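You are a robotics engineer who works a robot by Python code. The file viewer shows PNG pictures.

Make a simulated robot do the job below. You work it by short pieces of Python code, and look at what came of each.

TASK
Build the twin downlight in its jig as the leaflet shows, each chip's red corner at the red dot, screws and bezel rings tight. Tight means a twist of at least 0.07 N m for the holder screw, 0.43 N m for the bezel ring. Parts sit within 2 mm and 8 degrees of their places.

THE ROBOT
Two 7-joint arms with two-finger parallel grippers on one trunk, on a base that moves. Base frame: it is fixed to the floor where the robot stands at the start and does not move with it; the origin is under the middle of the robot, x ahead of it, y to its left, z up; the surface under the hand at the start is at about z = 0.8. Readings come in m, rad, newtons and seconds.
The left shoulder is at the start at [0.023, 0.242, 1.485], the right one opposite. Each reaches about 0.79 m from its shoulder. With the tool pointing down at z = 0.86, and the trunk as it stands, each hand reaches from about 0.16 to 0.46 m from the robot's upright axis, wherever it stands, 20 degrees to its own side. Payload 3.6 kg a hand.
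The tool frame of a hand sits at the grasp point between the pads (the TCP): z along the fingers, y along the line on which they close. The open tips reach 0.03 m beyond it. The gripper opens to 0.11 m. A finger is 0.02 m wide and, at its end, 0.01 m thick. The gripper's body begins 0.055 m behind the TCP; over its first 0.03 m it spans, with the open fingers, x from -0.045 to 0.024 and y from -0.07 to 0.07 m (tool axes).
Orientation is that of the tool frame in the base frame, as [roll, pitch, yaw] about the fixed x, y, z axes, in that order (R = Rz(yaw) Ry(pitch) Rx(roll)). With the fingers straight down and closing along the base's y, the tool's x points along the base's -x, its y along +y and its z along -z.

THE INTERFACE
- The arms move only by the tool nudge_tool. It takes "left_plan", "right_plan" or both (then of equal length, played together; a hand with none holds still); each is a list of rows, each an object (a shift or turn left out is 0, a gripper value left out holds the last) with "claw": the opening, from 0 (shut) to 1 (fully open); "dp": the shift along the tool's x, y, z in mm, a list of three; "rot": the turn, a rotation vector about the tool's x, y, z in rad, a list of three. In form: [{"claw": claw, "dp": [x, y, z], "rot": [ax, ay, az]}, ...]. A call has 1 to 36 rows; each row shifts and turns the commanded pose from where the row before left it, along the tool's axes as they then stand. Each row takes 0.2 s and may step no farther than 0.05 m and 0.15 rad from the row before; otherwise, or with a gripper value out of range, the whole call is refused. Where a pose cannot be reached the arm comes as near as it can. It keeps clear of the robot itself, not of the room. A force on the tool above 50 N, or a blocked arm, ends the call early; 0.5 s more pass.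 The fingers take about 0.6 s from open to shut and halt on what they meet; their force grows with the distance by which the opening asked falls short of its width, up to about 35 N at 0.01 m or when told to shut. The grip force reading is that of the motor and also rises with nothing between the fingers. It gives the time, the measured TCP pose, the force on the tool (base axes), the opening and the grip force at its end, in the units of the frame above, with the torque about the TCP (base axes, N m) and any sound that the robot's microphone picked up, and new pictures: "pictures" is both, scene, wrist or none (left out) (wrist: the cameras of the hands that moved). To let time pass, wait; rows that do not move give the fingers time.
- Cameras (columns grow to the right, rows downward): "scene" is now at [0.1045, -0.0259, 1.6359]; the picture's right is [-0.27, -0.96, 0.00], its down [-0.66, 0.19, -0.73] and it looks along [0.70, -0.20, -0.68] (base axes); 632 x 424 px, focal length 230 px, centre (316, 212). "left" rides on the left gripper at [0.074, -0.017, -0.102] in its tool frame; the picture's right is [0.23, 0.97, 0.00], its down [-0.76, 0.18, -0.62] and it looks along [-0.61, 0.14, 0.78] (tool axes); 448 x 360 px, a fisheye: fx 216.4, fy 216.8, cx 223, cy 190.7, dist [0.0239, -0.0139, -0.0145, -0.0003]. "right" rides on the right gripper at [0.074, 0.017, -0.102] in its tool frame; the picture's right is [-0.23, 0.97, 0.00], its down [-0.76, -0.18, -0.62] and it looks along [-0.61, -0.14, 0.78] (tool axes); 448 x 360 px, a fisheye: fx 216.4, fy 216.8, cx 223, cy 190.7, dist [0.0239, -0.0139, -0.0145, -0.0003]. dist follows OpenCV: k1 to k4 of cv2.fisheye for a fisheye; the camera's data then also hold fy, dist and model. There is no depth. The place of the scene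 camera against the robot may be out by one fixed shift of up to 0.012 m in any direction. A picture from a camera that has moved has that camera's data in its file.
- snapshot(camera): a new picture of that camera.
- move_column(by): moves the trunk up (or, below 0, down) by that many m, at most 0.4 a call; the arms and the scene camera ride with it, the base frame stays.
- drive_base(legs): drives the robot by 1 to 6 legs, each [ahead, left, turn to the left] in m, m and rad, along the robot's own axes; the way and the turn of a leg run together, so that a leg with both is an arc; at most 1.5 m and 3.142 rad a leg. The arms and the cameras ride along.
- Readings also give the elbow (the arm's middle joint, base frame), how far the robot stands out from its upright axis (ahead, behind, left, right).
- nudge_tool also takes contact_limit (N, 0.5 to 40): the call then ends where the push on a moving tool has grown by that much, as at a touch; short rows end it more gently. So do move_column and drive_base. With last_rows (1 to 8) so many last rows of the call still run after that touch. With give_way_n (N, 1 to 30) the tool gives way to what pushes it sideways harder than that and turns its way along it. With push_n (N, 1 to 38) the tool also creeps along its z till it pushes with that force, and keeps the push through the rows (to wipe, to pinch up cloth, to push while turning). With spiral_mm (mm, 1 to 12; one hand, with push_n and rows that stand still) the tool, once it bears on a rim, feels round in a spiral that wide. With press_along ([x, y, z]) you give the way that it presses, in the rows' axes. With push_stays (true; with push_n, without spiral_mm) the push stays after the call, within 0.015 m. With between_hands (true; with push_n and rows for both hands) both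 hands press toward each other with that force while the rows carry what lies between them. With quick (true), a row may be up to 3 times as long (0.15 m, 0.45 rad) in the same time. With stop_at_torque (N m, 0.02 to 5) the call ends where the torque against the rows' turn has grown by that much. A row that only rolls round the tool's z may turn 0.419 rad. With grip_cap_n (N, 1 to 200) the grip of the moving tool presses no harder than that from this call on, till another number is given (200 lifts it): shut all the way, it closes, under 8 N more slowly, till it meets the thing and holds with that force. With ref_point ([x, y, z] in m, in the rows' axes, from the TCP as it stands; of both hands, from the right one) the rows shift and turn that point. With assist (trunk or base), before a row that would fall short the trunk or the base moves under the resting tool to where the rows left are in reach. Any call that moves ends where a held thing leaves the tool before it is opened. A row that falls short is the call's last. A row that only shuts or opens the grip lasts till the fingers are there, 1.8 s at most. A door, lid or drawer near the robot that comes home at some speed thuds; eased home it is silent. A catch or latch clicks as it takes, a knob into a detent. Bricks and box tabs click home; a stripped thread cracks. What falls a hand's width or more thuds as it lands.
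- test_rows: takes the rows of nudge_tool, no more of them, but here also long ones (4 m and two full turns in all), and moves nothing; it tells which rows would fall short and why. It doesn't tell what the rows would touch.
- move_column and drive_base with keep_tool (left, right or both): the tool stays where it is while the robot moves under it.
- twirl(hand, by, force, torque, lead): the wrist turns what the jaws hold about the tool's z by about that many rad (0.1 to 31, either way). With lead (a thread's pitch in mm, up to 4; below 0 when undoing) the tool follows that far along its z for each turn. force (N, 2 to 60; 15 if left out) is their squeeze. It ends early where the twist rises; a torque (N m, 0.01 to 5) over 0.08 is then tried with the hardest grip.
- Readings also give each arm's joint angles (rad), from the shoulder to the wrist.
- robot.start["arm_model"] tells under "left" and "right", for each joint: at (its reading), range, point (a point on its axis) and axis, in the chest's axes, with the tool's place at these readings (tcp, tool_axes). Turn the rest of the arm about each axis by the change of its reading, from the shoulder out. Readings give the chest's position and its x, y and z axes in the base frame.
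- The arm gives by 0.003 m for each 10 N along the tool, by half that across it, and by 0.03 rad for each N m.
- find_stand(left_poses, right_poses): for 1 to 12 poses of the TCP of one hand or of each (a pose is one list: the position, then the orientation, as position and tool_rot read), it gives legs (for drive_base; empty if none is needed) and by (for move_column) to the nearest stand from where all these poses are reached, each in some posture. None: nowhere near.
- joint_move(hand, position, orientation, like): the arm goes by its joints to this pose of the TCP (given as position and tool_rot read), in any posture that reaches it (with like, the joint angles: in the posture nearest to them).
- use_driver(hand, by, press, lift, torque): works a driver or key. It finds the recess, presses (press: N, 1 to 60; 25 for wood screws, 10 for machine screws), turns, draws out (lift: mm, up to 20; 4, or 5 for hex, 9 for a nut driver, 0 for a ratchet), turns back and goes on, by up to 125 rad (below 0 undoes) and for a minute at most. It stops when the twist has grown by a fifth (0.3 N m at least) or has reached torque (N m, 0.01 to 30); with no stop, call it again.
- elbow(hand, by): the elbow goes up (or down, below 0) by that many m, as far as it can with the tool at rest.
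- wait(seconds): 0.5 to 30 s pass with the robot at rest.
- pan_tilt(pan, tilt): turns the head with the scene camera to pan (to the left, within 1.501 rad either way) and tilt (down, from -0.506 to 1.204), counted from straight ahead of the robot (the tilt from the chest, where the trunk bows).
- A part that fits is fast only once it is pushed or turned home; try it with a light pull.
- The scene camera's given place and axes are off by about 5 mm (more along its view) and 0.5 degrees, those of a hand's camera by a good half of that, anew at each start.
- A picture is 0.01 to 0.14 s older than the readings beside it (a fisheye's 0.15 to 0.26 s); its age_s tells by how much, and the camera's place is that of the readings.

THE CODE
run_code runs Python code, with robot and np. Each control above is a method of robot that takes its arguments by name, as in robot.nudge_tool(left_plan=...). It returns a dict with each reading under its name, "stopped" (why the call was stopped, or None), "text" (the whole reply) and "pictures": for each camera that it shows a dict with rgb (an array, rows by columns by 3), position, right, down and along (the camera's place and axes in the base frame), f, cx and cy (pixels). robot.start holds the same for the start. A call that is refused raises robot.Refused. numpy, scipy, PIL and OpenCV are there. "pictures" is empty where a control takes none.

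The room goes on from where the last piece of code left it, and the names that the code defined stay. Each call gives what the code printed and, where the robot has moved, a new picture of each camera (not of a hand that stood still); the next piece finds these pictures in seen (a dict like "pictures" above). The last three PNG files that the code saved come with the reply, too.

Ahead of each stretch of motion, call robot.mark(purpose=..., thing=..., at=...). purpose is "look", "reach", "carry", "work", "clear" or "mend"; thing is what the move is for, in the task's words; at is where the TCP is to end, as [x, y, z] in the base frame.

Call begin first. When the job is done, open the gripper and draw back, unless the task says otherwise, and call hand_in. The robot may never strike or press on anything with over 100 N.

Request:
begin()

```text
The code runs in /workdir/runs/start0.
time: 0.0
left_position: [0.3648, 0.1871, 1.0175]
left_tool_rot: [-3.141, -0.001, 3.14]
left_contact_force: [0.5, -0.1, -0.7]
left_wrist_torque: [-0.01, 0.02, 0.0]
left_gripper_width: 0.11
left_grip_force: 0.2
left_joint angles: [0.096, -0.072, -0.098, 1.681, 0.726, -2.22, 0.88]
left_elbow: [0.0797, 0.2179, 1.1794]
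right_position: [0.3595, -0.5548, 1.1265]
right_tool_rot: [-3.141, 0.0, 3.141]
right_contact_force: [-0.2, -0.8, -0.8]
right_wrist_torque: [-0.02, -0.01, -0.02]
right_gripper_width: 0.1102
right_grip_force: 0.0
right_joint angles: [0.89, 0.035, 1.299, 1.449, 1.562, 2.133, 1.079]
right_elbow: [0.2659, -0.2831, 1.2927]
trunk travel left (down, up): [-0.598, 0.165]
robot x, y, heading: [0.0054, 0.0006, -0.002]
stands out: [0.425, 0.285, 0.299, 0.625]
chest position: [0.0027, 0.0001, 1.4855]
chest axes: [[1.0, 0.0, -0.0076], [0.0, 1.0, 0.0001], [0.0076, -0.0001, 1.0]]
head pan, tilt: [-0.276, 0.752]
at 0 s; pictures: scene, right, left
```

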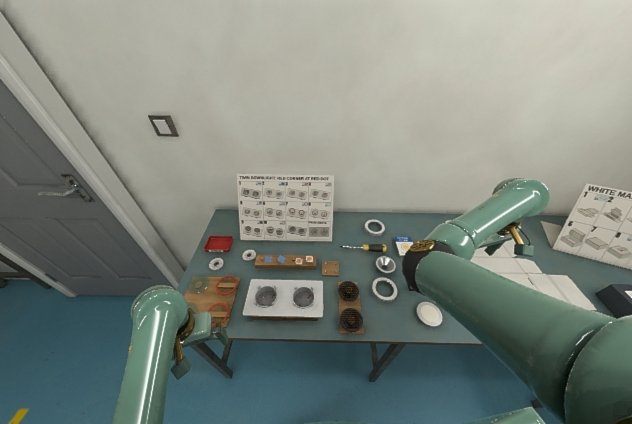

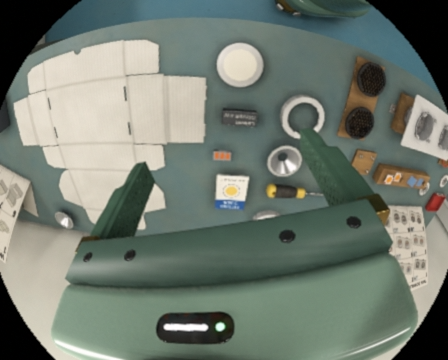

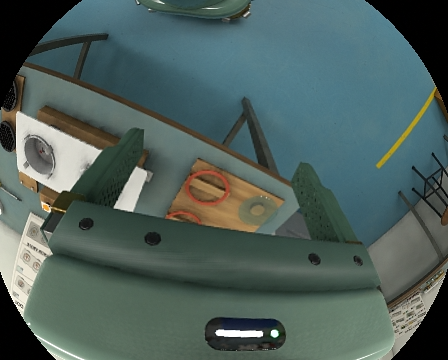

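```python
from PIL import Image
import cv2, json
print(robot.start.keys())
s=robot.start['pictures']
for k,v in s.items(): print(k,{a:(b if a!='rgb' else b.shape) for a,b in v.items()})
im=s['scene']['rgb']
def crop(im,x0,y0,x1,y1,k,name):
    Image.fromarray(im[y0:y1,x0:x1]).resize(((x1-x0)*k,(y1-y0)*k),Image.LANCZOS).save(name)
crop(im,228,168,344,246,10,'a.png')
crop(im,175,205,455,345,5,'b.png')
print(robot.start['arm_model'])
print([m for m in dir(robot) if not m.startswith('_')])
```

```text
dict_keys(['stopped', 'text', 'time', 'left_position', 'left_tool_rot', 'left_contact_force', 'left_wrist_torque', 'left_gripper_width', 'left_grip_force', 'left_joint angles', 'left_elbow', 'right_position', 'right_tool_rot', 'right_contact_force', 'right_wrist_torque', 'right_gripper_width', 'right_grip_force', 'right_joint angles', 'right_elbow', 'trunk travel left (down, up)', 'robot x, y, heading', 'stands out', 'chest position', 'chest axes', 'head pan, tilt', 'pictures', 'arm_model'])
scene {'position': array([ 0.1045, -0.0259,  1.6359]), 'right': array([-0.2728, -0.9621,  0.    ]), 'down': array([-0.6571,  0.1864, -0.7304]), 'along': array([ 0.7026, -0.1992, -0.6831]), 'f': 229.5, 'cx': 316.0, 'cy': 212.0, 'age_s': 0.038, 'rgb': (424, 632, 3)}
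right {'position': array([ 0.2846, -0.5365,  1.2307]), 'right': array([ 2.281e-01,  9.736e-01, -9.000e-04]), 'down': array([ 0.7623, -0.1781,  0.6222]), 'along': array([ 0.6056, -0.1426, -0.7829]), 'f': 216.4, 'cx': 223.0, 'cy': 190.7, 'fy': 216.8, 'dist': array([ 0.0239, -0.0139, -0.0145, -0.0003]), 'model': 'fisheye', 'age_s': 0.235, 'rgb': (360, 448, 3)}
left {'position': array([0.2924, 0.1709, 1.1192]), 'right': array([-0.2272,  0.9738,  0.    ]), 'down': array([0.7614, 0.1777, 0.6234]), 'along': array([ 0.6072,  0.1417, -0.7819]), 'f': 216.4, 'cx': 223.0, 'cy': 190.7, 'fy': 216.8, 'dist': array([ 0.0239, -0.0139, -0.0145, -0.0003]), 'model': 'fisheye', 'age_s': 0.197, 'rgb': (360, 448, 3)}
{'left': {'at': [0.09547, -0.07121, -0.09756, 1.6804, 0.72536, -2.21919, 0.87965], 'range': [[-1.15192, 2.96706], [-0.40143, 2.56563], [-2.56563, 2.56563], [0.03491, 2.51327], [-2.86234, 2.86234], [-2.86234, 2.86234], [-3.00197, 3.00197]], 'point': [[0.0195, 0.1739, 0.0002], [0.0195, 0.2419, 0.0002], [0.0284, 0.2352, -0.0927], [0.0781, 0.2168, -0.3066], [0.1738, 0.2062, -0.3157], [0.3645, 0.1888, -0.2745], [0.3649, 0.1888, -0.3295]], 'axis': [[0.0, -1.0, 0.0001], [0.9954, 0.0, 0.0956], [-0.0954, 0.0713, 0.9929], [-0.1038, -0.9927, 0.0613], [-0.9737, 0.0889, -0.21], [-0.6709, -0.552, 0.4952], [-0.0075, 0.0001, 1.0]], 'slides': [False, False, False, False, False, False, False], 'tcp': [0.3659, 0.1888, -0.4645], 'tool_axes': [[-1.0, -0.0001, -0.0075], [-0.0001, 1.0, -0.0001], [0.0075, -0.0001, -1.0]]}, 'right': {'at': [0.88959, 0.03473, 1.29765, 1.4481, 1.56259, 2.13367, 1.07826], 'range': [[-1.15192, 2.96706], [-0.40143, 2.56563], [-2.56563, 2.56563], [0.03491, 2.51327], [-2.86234, 2.86234], [-2.86234, 2.86234], [-3.00197, 3.00197]], 'point': [[0.0195, -0.1735, 0.0003], [0.0195, -0.2415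, 0.0003], [0.0922, -0.2448, -0.0586], [0.266, -0.2804, -0.1893], [0.3099, -0.3664, -0.1943], [0.3564, -0.5543, -0.1645], [0.3569, -0.5543, -0.2195]], 'axis': [[0.0, -1.0, 0.0001], [-0.6294, -0.0001, -0.777], [0.7766, -0.0347, -0.6291], [-0.6134, -0.2696, -0.7423], [0.2378, -0.9594, 0.1519], [0.7668, -0.4096, -0.4943], [0.0075, -0.0002, -1.0]], 'slides': [False, False, False, False, False, False, False], 'tcp': [0.3579, -0.5543, -0.3545], 'tool_axes': [[-1.0, 0.0, -0.0075], [0.0, 1.0, -0.0002], [0.0075, -0.0002, -1.0]]}}
['Refused', 'start']
at 0 s; pictures: a.png, b.png
```

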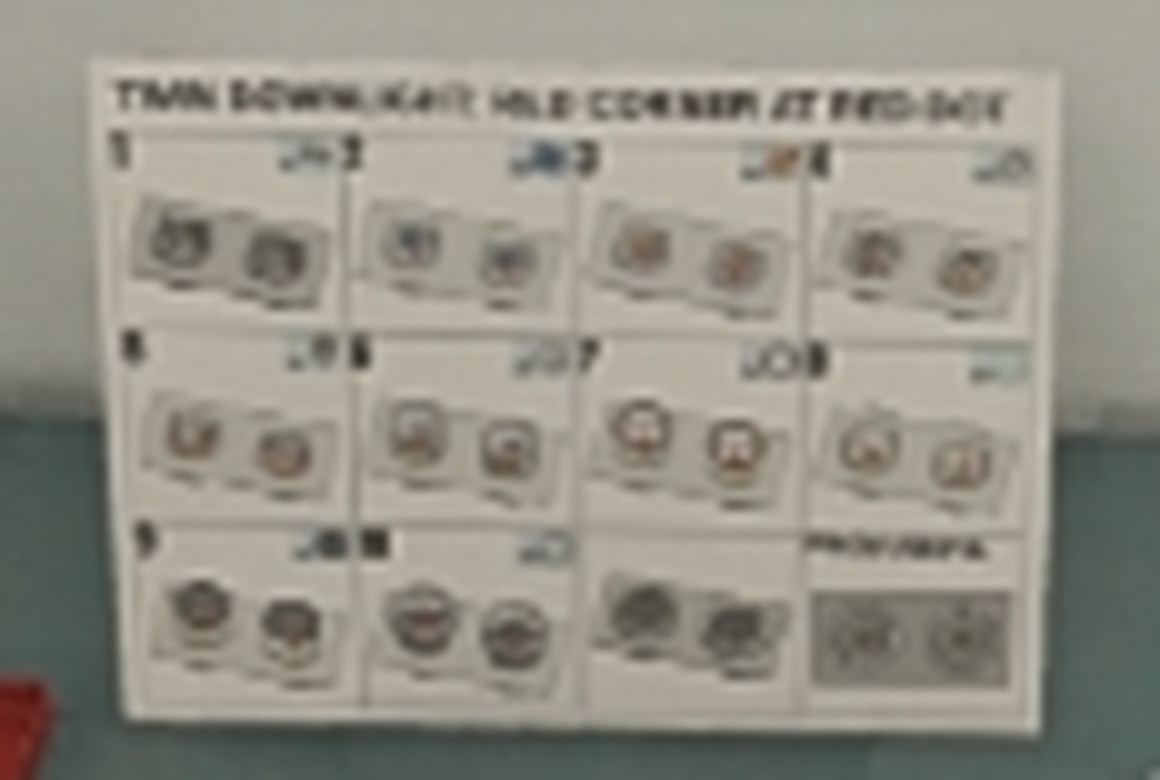

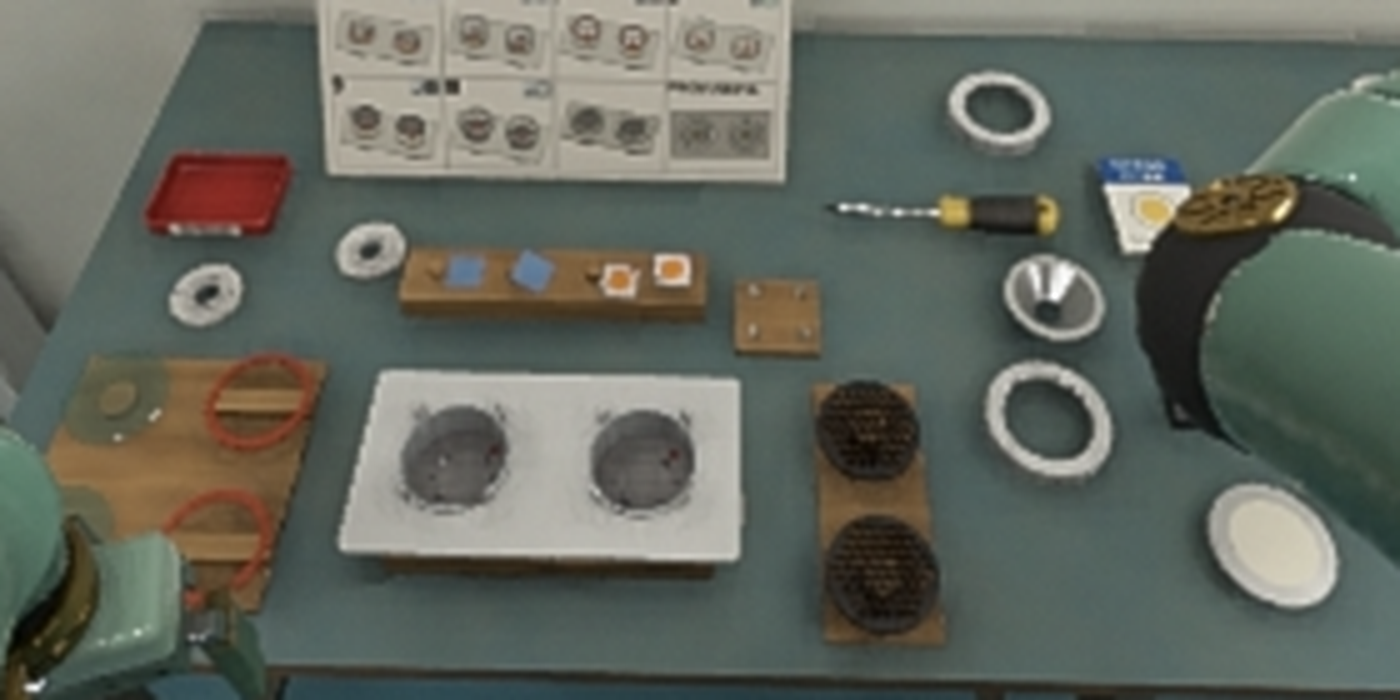

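```python
from scipy.spatial.transform import Rotation as Rot
from PIL import ImageDraw
def camR(c): return np.stack([c['right'],c['down'],c['along']],1).astype(float)
def proj(c,P):
    P=np.asarray(P,float); q=(P-c['position'])@camR(c)
    if c.get('model')=='fisheye':
        r=np.hypot(q[...,0],q[...,1]); th=np.arctan2(r,q[...,2]); k=c['dist']
        td=th*(1+k[0]*th**2+k[1]*th**4+k[2]*th**6+k[3]*th**8)
        s_=np.where(r>1e-12,td/np.maximum(r,1e-12),0)
        u=c['f']*q[...,0]*s_+c['cx']; v=c['fy']*q[...,1]*s_+c['cy']
        bad=th>1.4
    else:
        z=np.maximum(q[...,2],1e-6)
        u=c['f']*q[...,0]/z+c['cx']; v=c['f']*q[...,1]/z+c['cy']; bad=q[...,2]<=0
    u=np.where(bad,-1e4,u)
    return np.stack([u,v],-1)
def ray(c,u,v):
    if c.get('model')=='fisheye':
        x=(u-c['cx'])/c['f']; y=(v-c['cy'])/c['fy']; td=np.hypot(x,y); k=c['dist']; th=td
        for _ in range(30):
            f_=th*(1+k[0]*th**2+k[1]*th**4+k[2]*th**6+k[3]*th**8)-td
            d=1+3*k[0]*th**2+5*k[1]*th**4+7*k[2]*th**6+9*k[3]*th**8
            th=th-f_/d
        s_=np.sin(th)/max(td,1e-12); q=np.array([x*s_,y*s_,np.cos(th)])
    else:
        q=np.array([(u-c['cx'])/c['f'],(v-c['cy'])/c['f'],1.])
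    d=camR(c)@q; return d/np.linalg.norm(d)
def bp(c,u,v,z):
    d=ray(c,u,v); t=(z-c['position'][2])/d[2]; return c['position']+t*d
def tri(obs):
    A=np.zeros((3,3)); b=np.zeros(3)
    for c,u,v in obs:
        d=ray(c,u,v); M=np.eye(3)-np.outer(d,d); A+=M; b+=M@c['position']
    P=np.linalg.solve(A,b)
    return P,[np.round(proj(c,P)-np.array([u,v]),1) for c,u,v in obs]
def ortho(c,ctr,half,z,res,name=None,yaw=0.,grid=None,marks=(),ret=False):
    # picture up = +x (turned by yaw), picture left = +y
    hx,hy=(half,half) if np.isscalar(half) else half
    H=int(2*hx/res); W=int(2*hy/res)
    a=hx-(np.arange(H)+.5)*res; b=hy-(np.arange(W)+.5)*res
    A,B=np.meshgrid(a,b,indexing='ij'); cs,sn=np.cos(yaw),np.sin(yaw)
    P=np.stack([ctr[0]+cs*A-sn*B,ctr[1]+sn*A+cs*B,np.full_like(A,z)],-1)
    uv=proj(c,P).astype(np.float32)
    o=cv2.remap(c['rgb'],uv[...,0],uv[...,1],cv2.INTER_CUBIC)
    if ret: return o
    I=Image.fromarray(o); D=ImageDraw.Draw(I,'RGBA')
    def topx(x,y):
        dx,dy=x-ctr[0],y-ctr[1]; A_=cs*dx+sn*dy; B_=-sn*dx+cs*dy
        return ((hy-B_)/res,(hx-A_)/res)
    if grid:
        R_=1.5*max(hx,hy)
        for x in np.arange(np.floor((ctr[0]-R_)/grid),np.ceil((ctr[0]+R_)/grid))*grid:
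            D.line([topx(x,ctr[1]-R_),topx(x,ctr[1]+R_)],fill=(255,255,0,70)); D.text((2,topx(x,ctr[1])[1]),'%.3f'%x,fill=(255,255,0,255))
        for y in np.arange(np.floor((ctr[1]-R_)/grid),np.ceil((ctr[1]+R_)/grid))*grid:
            D.line([topx(ctr[0]-R_,y),topx(ctr[0]+R_,y)],fill=(255,255,0,70)); D.text((topx(ctr[0],y)[0],2),'%.3f'%y,fill=(255,255,0,255))
    for m in marks:
        x,y=topx(m[0],m[1])
        if len(m)>2: r=m[2]/res; D.ellipse([x-r,y-r,x+r,y+r],outline=(0,255,0,200))
        D.line([x-5,y,x+5,y],fill=(0,255,0,255)); D.line([x,y-5,x,y+5],fill=(0,255,0,255))
    if name: I.save(name)
    return I
S0=dict(s)
ortho(S0['scene'],(0.55,-0.35),(0.5,0.85),0.8,0.0012,'a.png',grid=0.1)
ortho(S0['right'],(0.45,-0.55),(0.45,0.7),0.8,0.001,'b.png',grid=0.1)
ortho(S0['left'],(0.45,0.1),(0.3,0.4),0.8,0.0006,'c.png',grid=0.1)
```

```text
at 0 s; pictures: a.png, b.png, c.png
```

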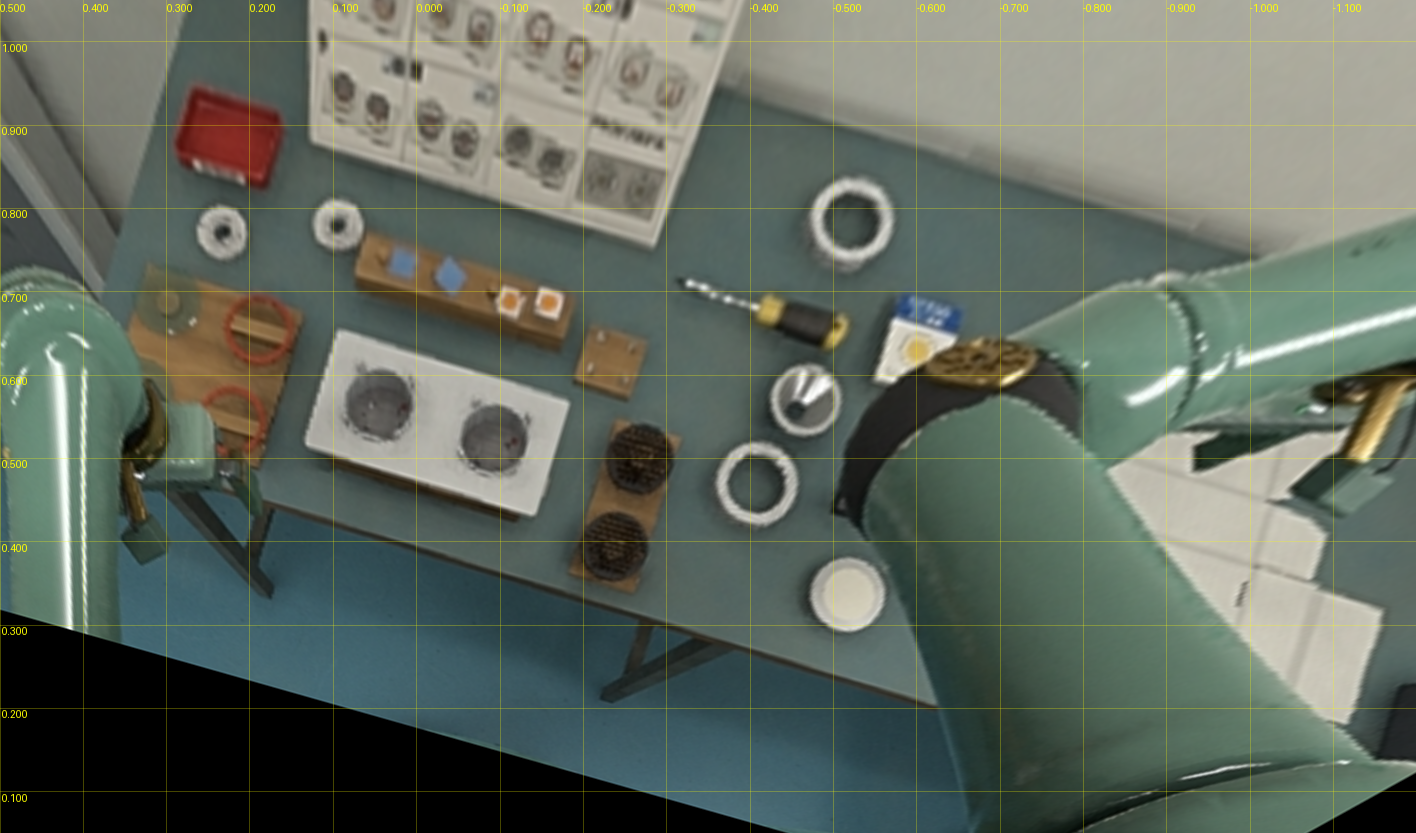

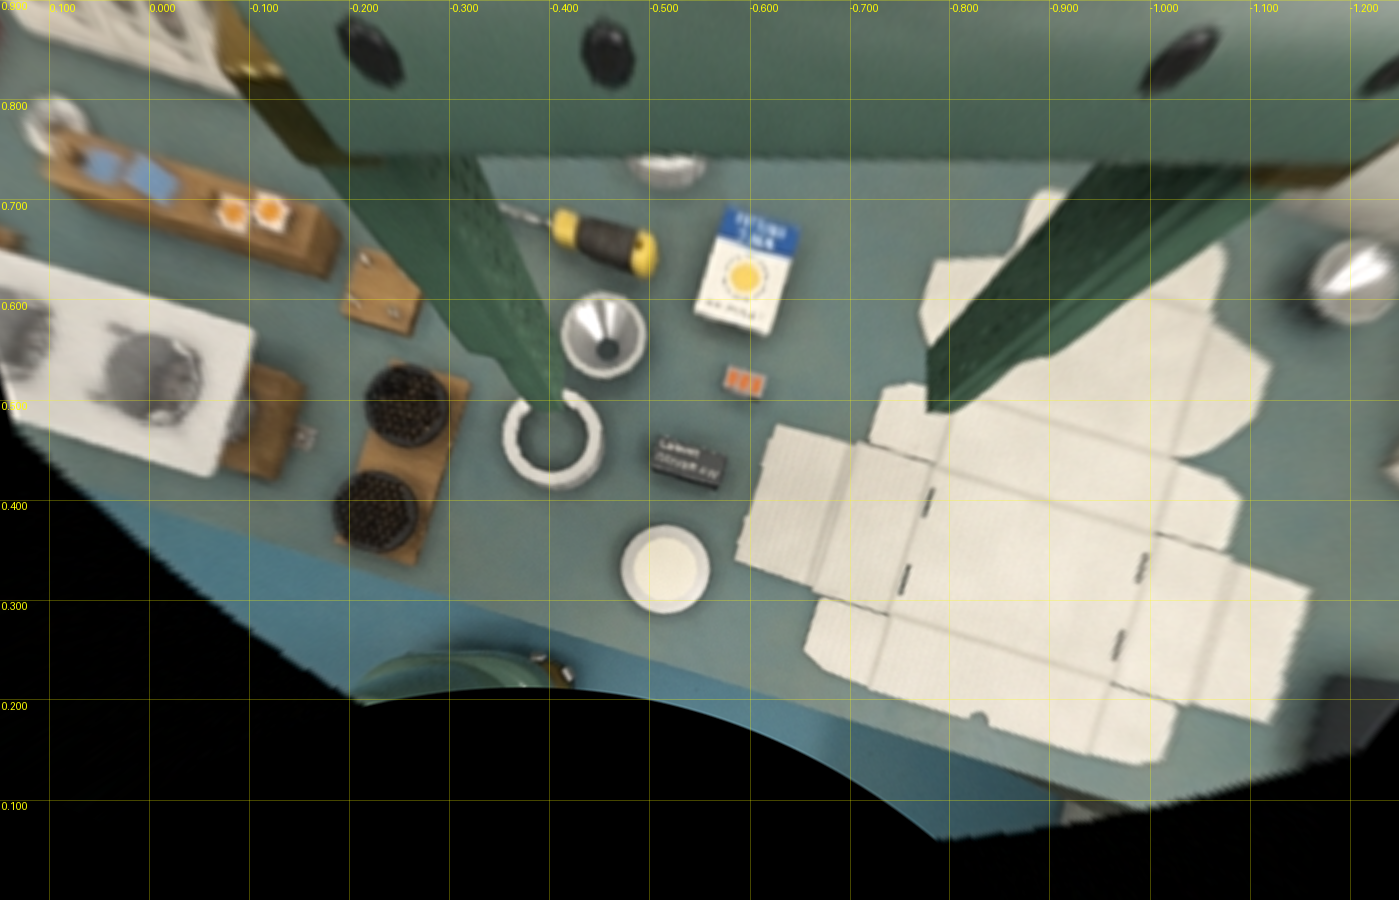

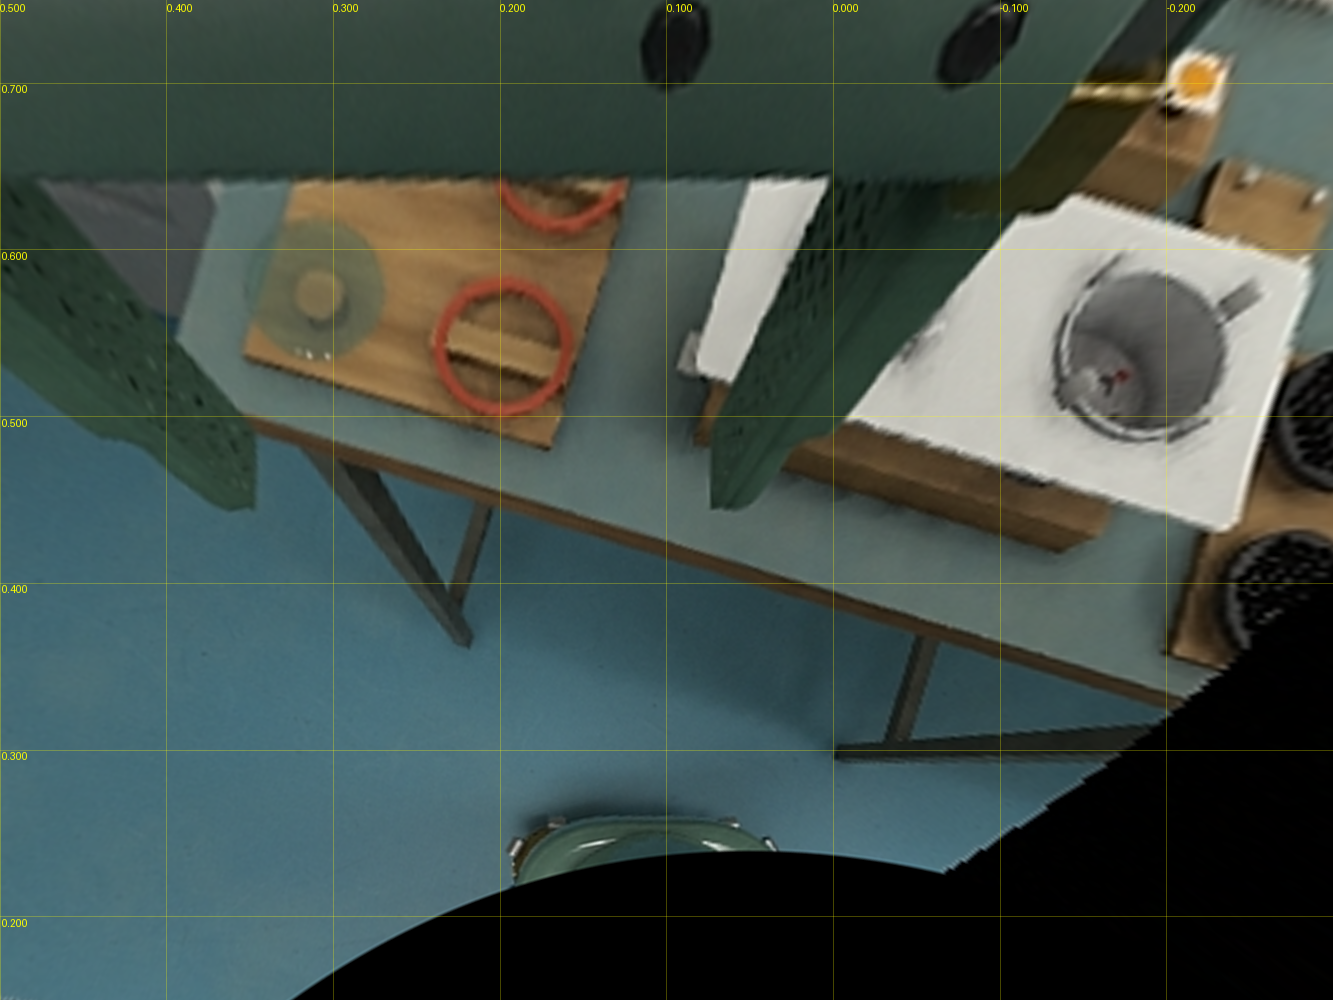

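```python
def snap(cam,n=1):
    acc=None
    for i in range(n):
        r=robot.snapshot(camera=cam); c=r['pictures'][cam]
        acc=c['rgb'].astype(np.float32) if acc is None else acc+c['rgb']
    c=dict(c); c['rgb']=np.clip(acc/n+.5,0,255).astype(np.uint8); c['f32']=acc/n
    return c
c=snap('right',4)
crop(c['rgb'],0,150,130,300,7,'a.png')
crop(c['rgb'],250,40,448,290,5,'b.png')
c=snap('scene',6)
crop(c['rgb'],450,160,632,330,6,'c.png')
print(robot.snapshot(camera='scene')['text'])
yaw=-0.297
def down(yaw_): return [np.pi,0,np.pi+yaw_]
print(robot.find_stand(left_poses=[[0.5,0.04,0.85]+down(yaw),[0.48,-0.09,0.85]+down(yaw),[0.72,0.0,0.85]+down(yaw),[0.775,0.233,0.82]+down(yaw)],right_poses=[[0.5,0.04,0.85]+down(yaw),[0.48,-0.09,0.85]+down(yaw),[0.67,-0.13,0.85]+down(yaw),[0.66,-0.46,0.82]+down(yaw)]))
```

```text
taken
{'stopped': None, 'text': 'legs: [[0.15, 0.0, 0.0], [0.0, 0.0, -0.262]]\nby: -0.4', 'legs': [[0.15, 0.0, 0.0], [0.0, 0.0, -0.262]], 'by': -0.4, 'pictures': {}}
at 0 s; pictures: scene, a.png, b.png, c.png
```

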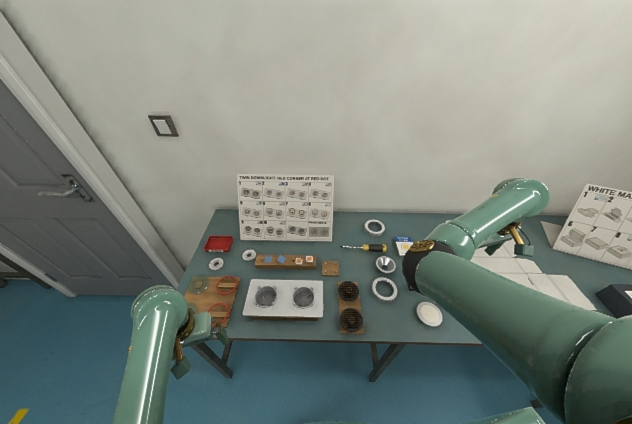

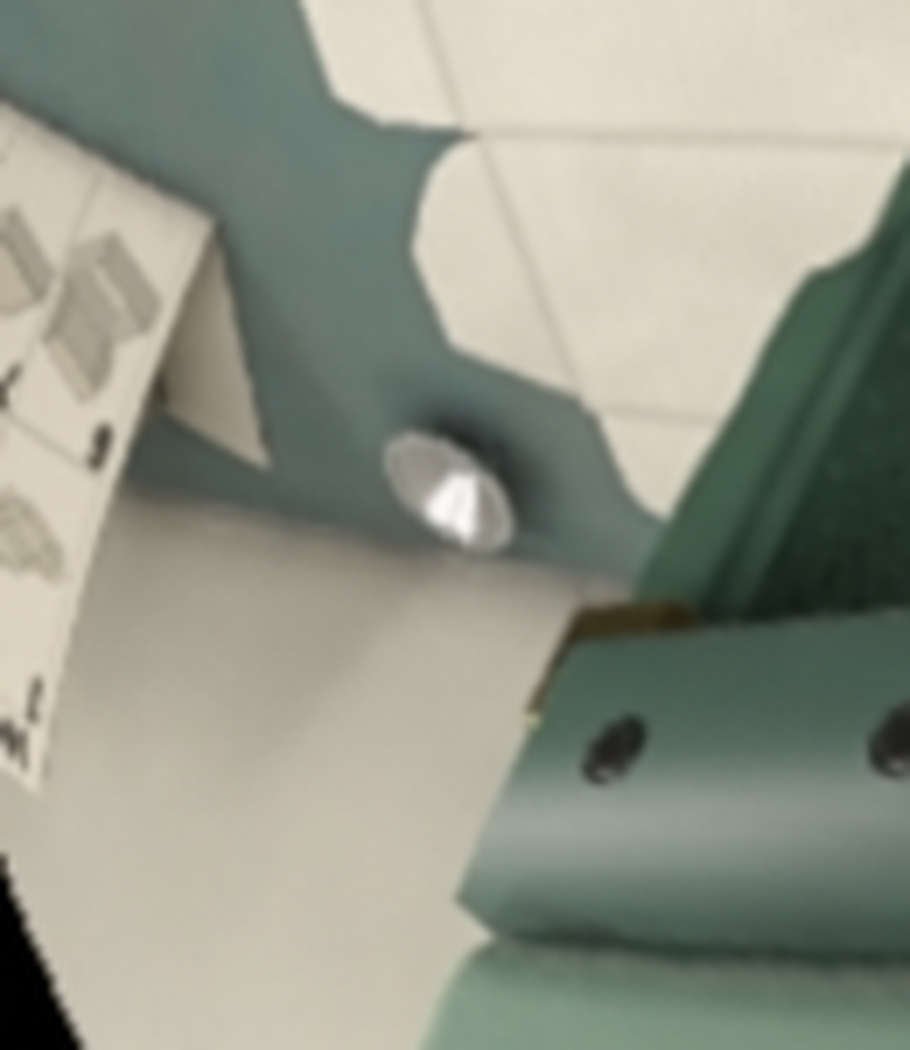

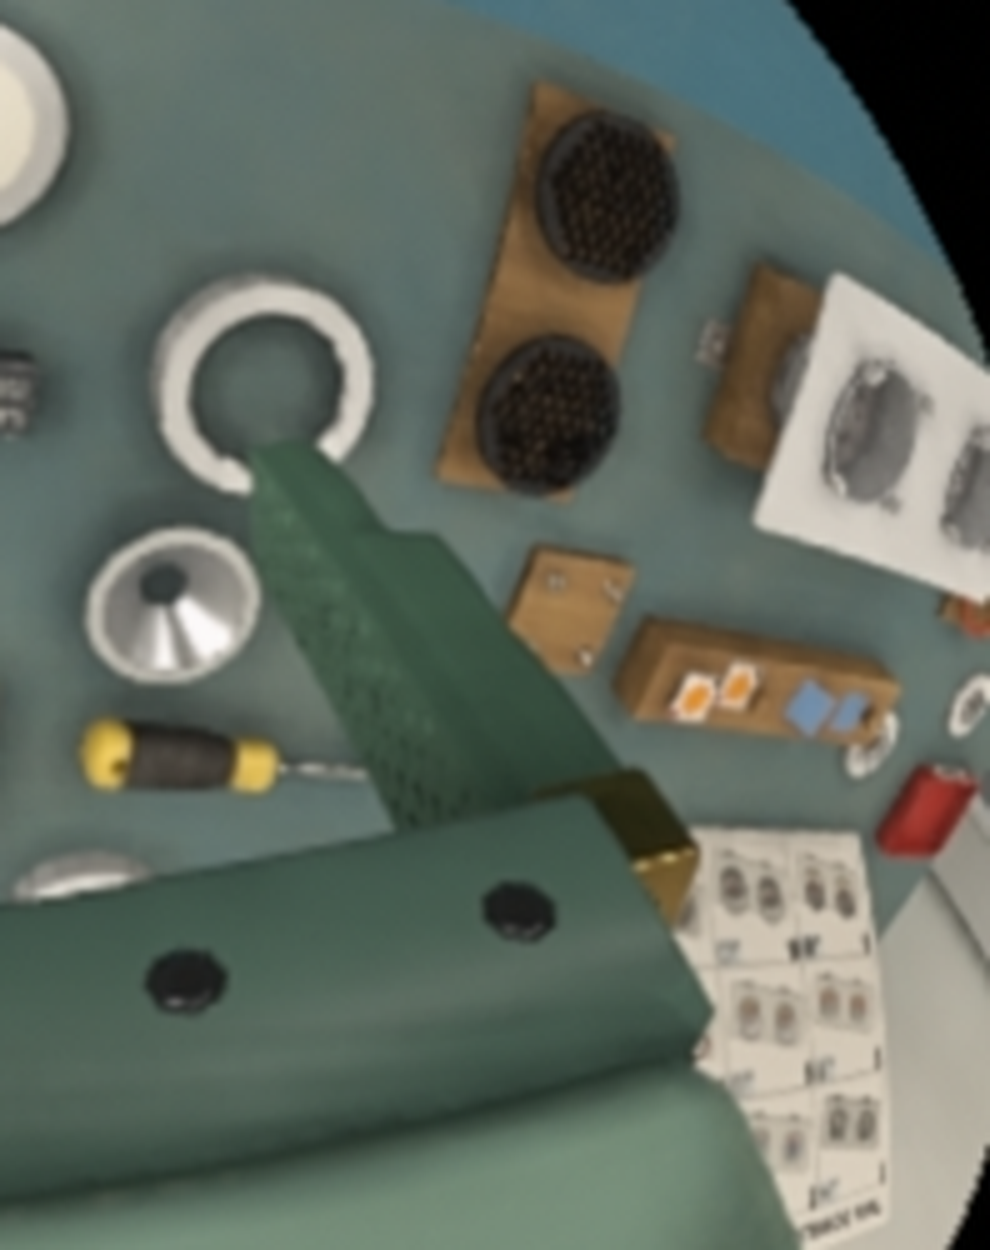

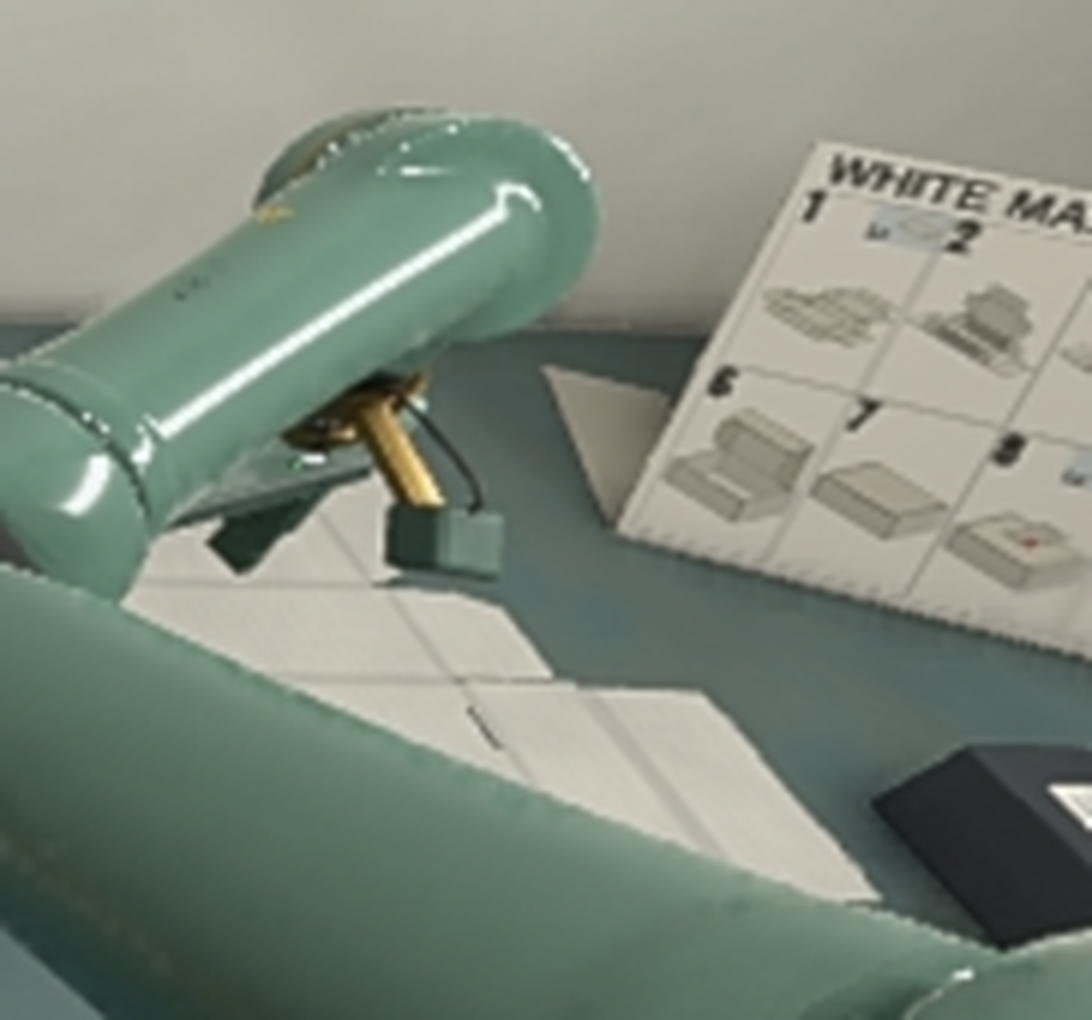

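```python
for nm,p in [('ring2',[0.77,-0.51,0.83]),('refl2',[0.58,-1.15,0.83]),('driver',[0.66,-0.46,0.83]),('refl1',[0.56,-0.45,0.83])]:
    print(nm,robot.find_stand(right_poses=[p+down(yaw)])['text'])
print(robot.find_stand(left_poses=[[0.775,0.233,0.83]+down(yaw),[0.78,0.095,0.83]+down(yaw),[0.5,0.04,0.85]+down(yaw),[0.48,-0.09,0.85]+down(yaw)])['text'])
r=robot.test_rows(left_plan=[{'dp':[-300,0,170]}]); print(r)
r=robot.test_rows(left_plan=[{'dp':[-150,0,170]}]); print(r)
c=snap('scene',12)
f=c['f32']
from scipy.ndimage import gaussian_filter
sub=f[168:246,228:344]
up=cv2.resize(sub,None,fx=10,fy=10,interpolation=cv2.INTER_LANCZOS4)
up=up+1.5*(up-cv2.GaussianBlur(up,(0,0),10))
Image.fromarray(np.clip(up*1.25,0,255).astype(np.uint8)).save('a.png')
```

```text
ring2 legs: [[0.15, -0.15, 0.0], [0.0, 0.0, 0.262]]
by: -0.4
refl2 legs: [[0.075, -0.675, 0.0], [0.0, 0.0, 0.262]]
by: -0.3
driver legs: [[0.075, 0.0, 0.0]]
by: -0.5
refl1 legs: []
by: -0.5
legs: [[0.15, 0.0, 0.0], [0.0, 0.0, -0.262]]
by: -0.4
{'stopped': None, 'text': 'left hand would fall short: row 1 (row 1: the arm is stretched; short by 0.184 m and 0.0 rad; the last pose is in reach with the trunk moved by -0.4 m; with assist the robot looks for a place from which the rows are in reach)', 'left hand would fall short': 'row 1 (row 1: the arm is stretched; short by 0.184 m and 0.0 rad; the last pose is in reach with the trunk moved by -0.4 m; with assist the robot looks for a place from which the rows are in reach)', 'pictures': {}}
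{'stopped': None, 'text': 'left hand would fall short: row 1 (row 1: the arm is stretched; short by 0.066 m and 0.0 rad; the last pose is in reach with the trunk moved by -0.2 m; with assist the robot looks for a place from which the rows are in reach)', 'left hand would fall short': 'row 1 (row 1: the arm is stretched; short by 0.066 m and 0.0 rad; the last pose is in reach with the trunk moved by -0.2 m; with assist the robot looks for a place from which the rows are in reach)', 'pictures': {}}
at 0 s; pictures: scene, a.png
```

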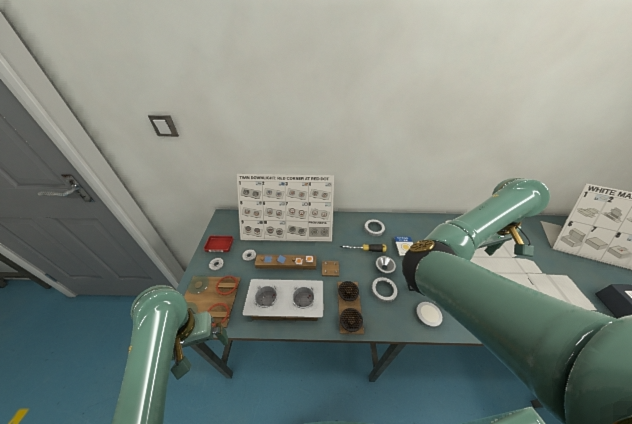

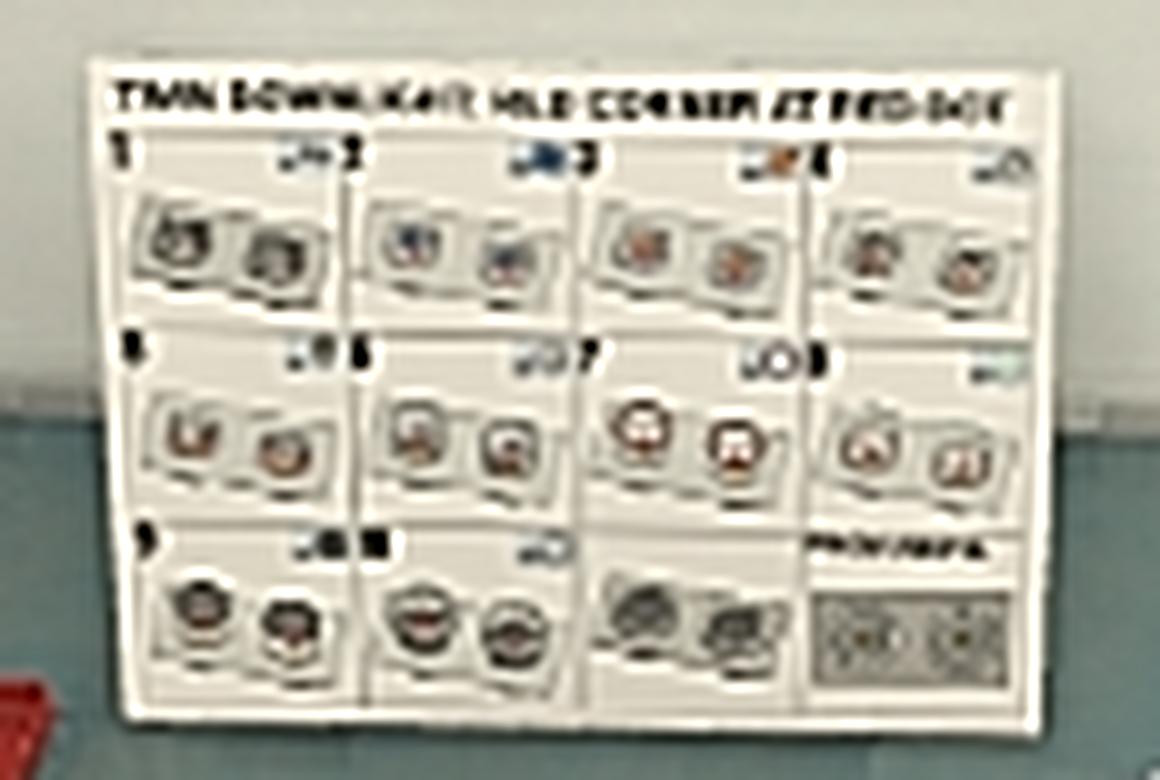

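```python
YAW=-0.297
U=np.array([np.cos(YAW),np.sin(YAW),0]); V=np.array([-np.sin(YAW),np.cos(YAW),0]); Z=np.array([0,0,1.])
def W(u,v,z): return u*U+v*V+z*Z
def T(p): p=np.asarray(p); return np.array([p@U,p@V,p[2]])
ST=dict(robot.start)
def upd(r,show=True):
    for k,v in r.items():
        if k!='pictures': ST[k]=v
    if show:
        print('t',r.get('time'),'stopped:',r.get('stopped'))
        for h in('left','right'):
            if h+'_position' in r:
                print(' ',h,'T',np.round(T(r[h+'_position']),4),'rot',r[h+'_tool_rot'],'F',r[h+'_contact_force'],'M',r[h+'_wrist_torque'],'w',r[h+'_gripper_width'],'g',r[h+'_grip_force'],'q',r[h+'_joint angles'],'elb',np.round(T(r[h+'_elbow']),3))
        known=set(robot.start.keys())
        for k in r:
            if k not in known: print('  ',k,':',r[k])
    return r
def leg_to(u,v,hd):
    x,y,h=ST['robot x, y, heading']; p=W(u,v,0); d=np.array([p[0]-x,p[1]-y]); th=hd-h
    d=np.array([[np.cos(h),np.sin(h)],[-np.sin(h),np.cos(h)]])@d
    if abs(th)>1e-4:
        M=np.array([[np.sin(th),-(1-np.cos(th))],[1-np.cos(th),np.sin(th)]])/th; d=np.linalg.solve(M,d)
    return [float(d[0]),float(d[1]),float(th)]
robot.mark(purpose='reach',thing='downlight jig',at=[float(a) for a in W(0.49,0.257,1.0175)])
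r=upd(robot.drive_base(legs=[leg_to(0.13,0.08,YAW)]))
print(r['text'])
S1=r['pictures']['scene']
r=upd(robot.move_column(by=-0.28,keep_tool='both'))
print(r['text'])
```

```text
t 3.4 stopped: None
  left T [0.489  0.272  1.0182] rot [3.141, 0.0, 2.854] F [-0.2, 0.0, -0.2] M [0.01, -0.01, 0.02] w 0.11 g 0.2 q [0.099, -0.037, -0.131, 1.679, 0.764, -2.22, 0.918] elb [0.202 0.311 1.179]
  right T [ 0.4888 -0.4716  1.1274] rot [-3.141, 0.001, 2.857] F [0.5, -1.3, -0.1] M [0.04, -0.01, -0.03] w 0.1102 g 0.1 q [0.888, 0.035, 1.299, 1.447, 1.564, 2.133, 1.08] elb [ 0.396 -0.202  1.294]
time: 3.4
left_position: [0.5472, 0.117, 1.0182]
left_tool_rot: [3.141, 0.0, 2.854]
left_contact_force: [-0.2, 0.0, -0.2]
left_wrist_torque: [0.01, -0.01, 0.02]
left_gripper_width: 0.11
left_grip_force: 0.2
left_joint angles: [0.099, -0.037, -0.131, 1.679, 0.764, -2.22, 0.918]
left_elbow: [0.2846, 0.238, 1.1791]
right_position: [0.3294, -0.594, 1.1274]
right_tool_rot: [-3.141, 0.001, 2.857]
right_contact_force: [0.5, -1.3, -0.1]
right_wrist_torque: [0.04, -0.01, -0.03]
right_gripper_width: 0.1102
right_grip_force: 0.1
right_joint angles: [0.888, 0.035, 1.299, 1.447, 1.564, 2.133, 1.08]
right_elbow: [0.3192, -0.3086, 1.2945]
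trunk travel left (down, up): [-0.599, 0.165]
robot x, y, heading: [0.1429, 0.0361, -0.288]
stands out: [0.425, 0.305, 0.297, 0.625]
chest position: [0.1453, 0.0361, 1.4857]
chest axes: [[0.9595, -0.2816, -0.007], [0.2816, 0.9595, 0.0002], [0.0067, -0.0022, 1.0]]
head pan, tilt: [-0.276, 0.752]
t 4.5 stopped: None
  left T [0.4888 0.2721 1.0183] rot [3.141, 0.0, 2.856] F [0.4, -0.2, 0.1] M [0.02, 0.0, 0.0] w 0.11 g 0.1 q [0.103, -0.082, -0.091, 1.749, 0.794, -2.344, 0.949] elb [0.207 0.295 1.158]
  right T [ 0.4886 -0.4719  1.1274] rot [-3.141, 0.001, 2.857] F [0.4, -0.1, 0.1] M [0.0, 0.02, 0.01] w 0.1102 g 0.0 q [0.932, 0.031, 1.295, 1.491, 1.484, 2.19, 1.009] elb [ 0.403 -0.199  1.282]
   left hand out of reach, approached as far as the arm can : row 1
time: 4.5
left_position: [0.547, 0.1171, 1.0183]
left_tool_rot: [3.141, 0.0, 2.856]
left_contact_force: [0.4, -0.2, 0.1]
left_wrist_torque: [0.02, 0.0, 0.0]
left_gripper_width: 0.11
left_grip_force: 0.1
left_joint angles: [0.103, -0.082, -0.091, 1.749, 0.794, -2.344, 0.949]
left_elbow: [0.2841, 0.2217, 1.1584]
left hand out of reach, approached as far as the arm can: row 1
right_position: [0.3291, -0.5942, 1.1274]
right_tool_rot: [-3.141, 0.001, 2.857]
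right_contact_force: [0.4, -0.1, 0.1]
right_wrist_torque: [0.0, 0.02, 0.01]
right_gripper_width: 0.1102
right_grip_force: 0.0
right_joint angles: [0.932, 0.031, 1.295, 1.491, 1.484, 2.19, 1.009]
right_elbow: [0.3271, -0.3083, 1.2821]
trunk travel left (down, up): [-0.574, 0.189]
robot x, y, heading: [0.1428, 0.0361, -0.288]
stands out: [0.424, 0.305, 0.299, 0.625]
chest position: [0.1448, 0.0359, 1.4636]
chest axes: [[0.9595, -0.2816, -0.0102], [0.2816, 0.9595, 0.0001], [0.0098, -0.003, 0.9999]]
head pan, tilt: [-0.276, 0.752]
at 5 s; pictures: scene, right, left
```

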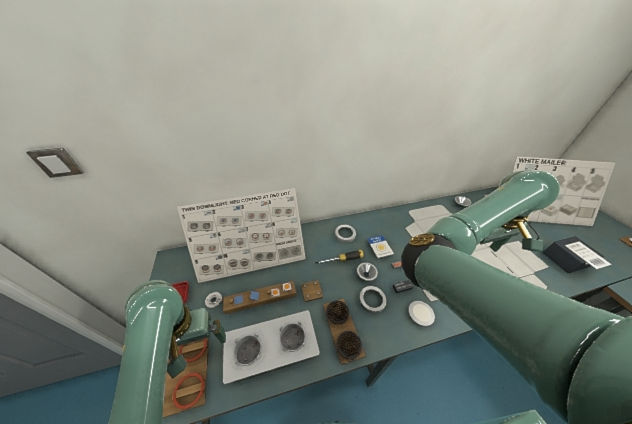

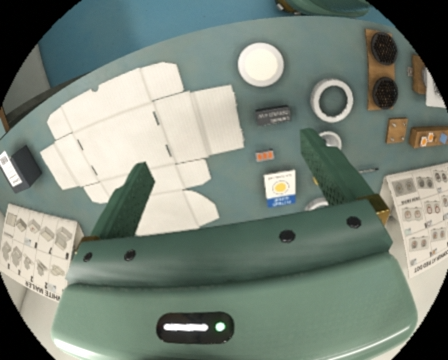

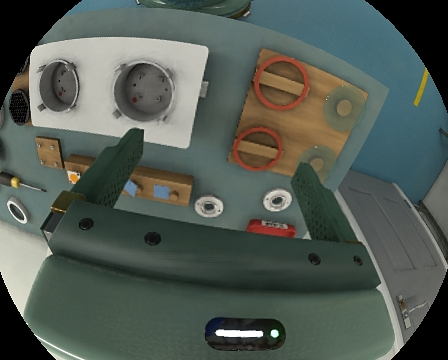

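```python
cL1=snap('left',4); cR1=snap('right',4); cS1=snap('scene',6)
crop(cL1['rgb'],20,25,230,165,6,'a.png')
crop(cL1['rgb'],20,120,340,245,4,'b.png')
crop(cS1['rgb'],170,182,315,290,9,'c.png')
```

```text
at 5 s; pictures: a.png, b.png, c.png
```

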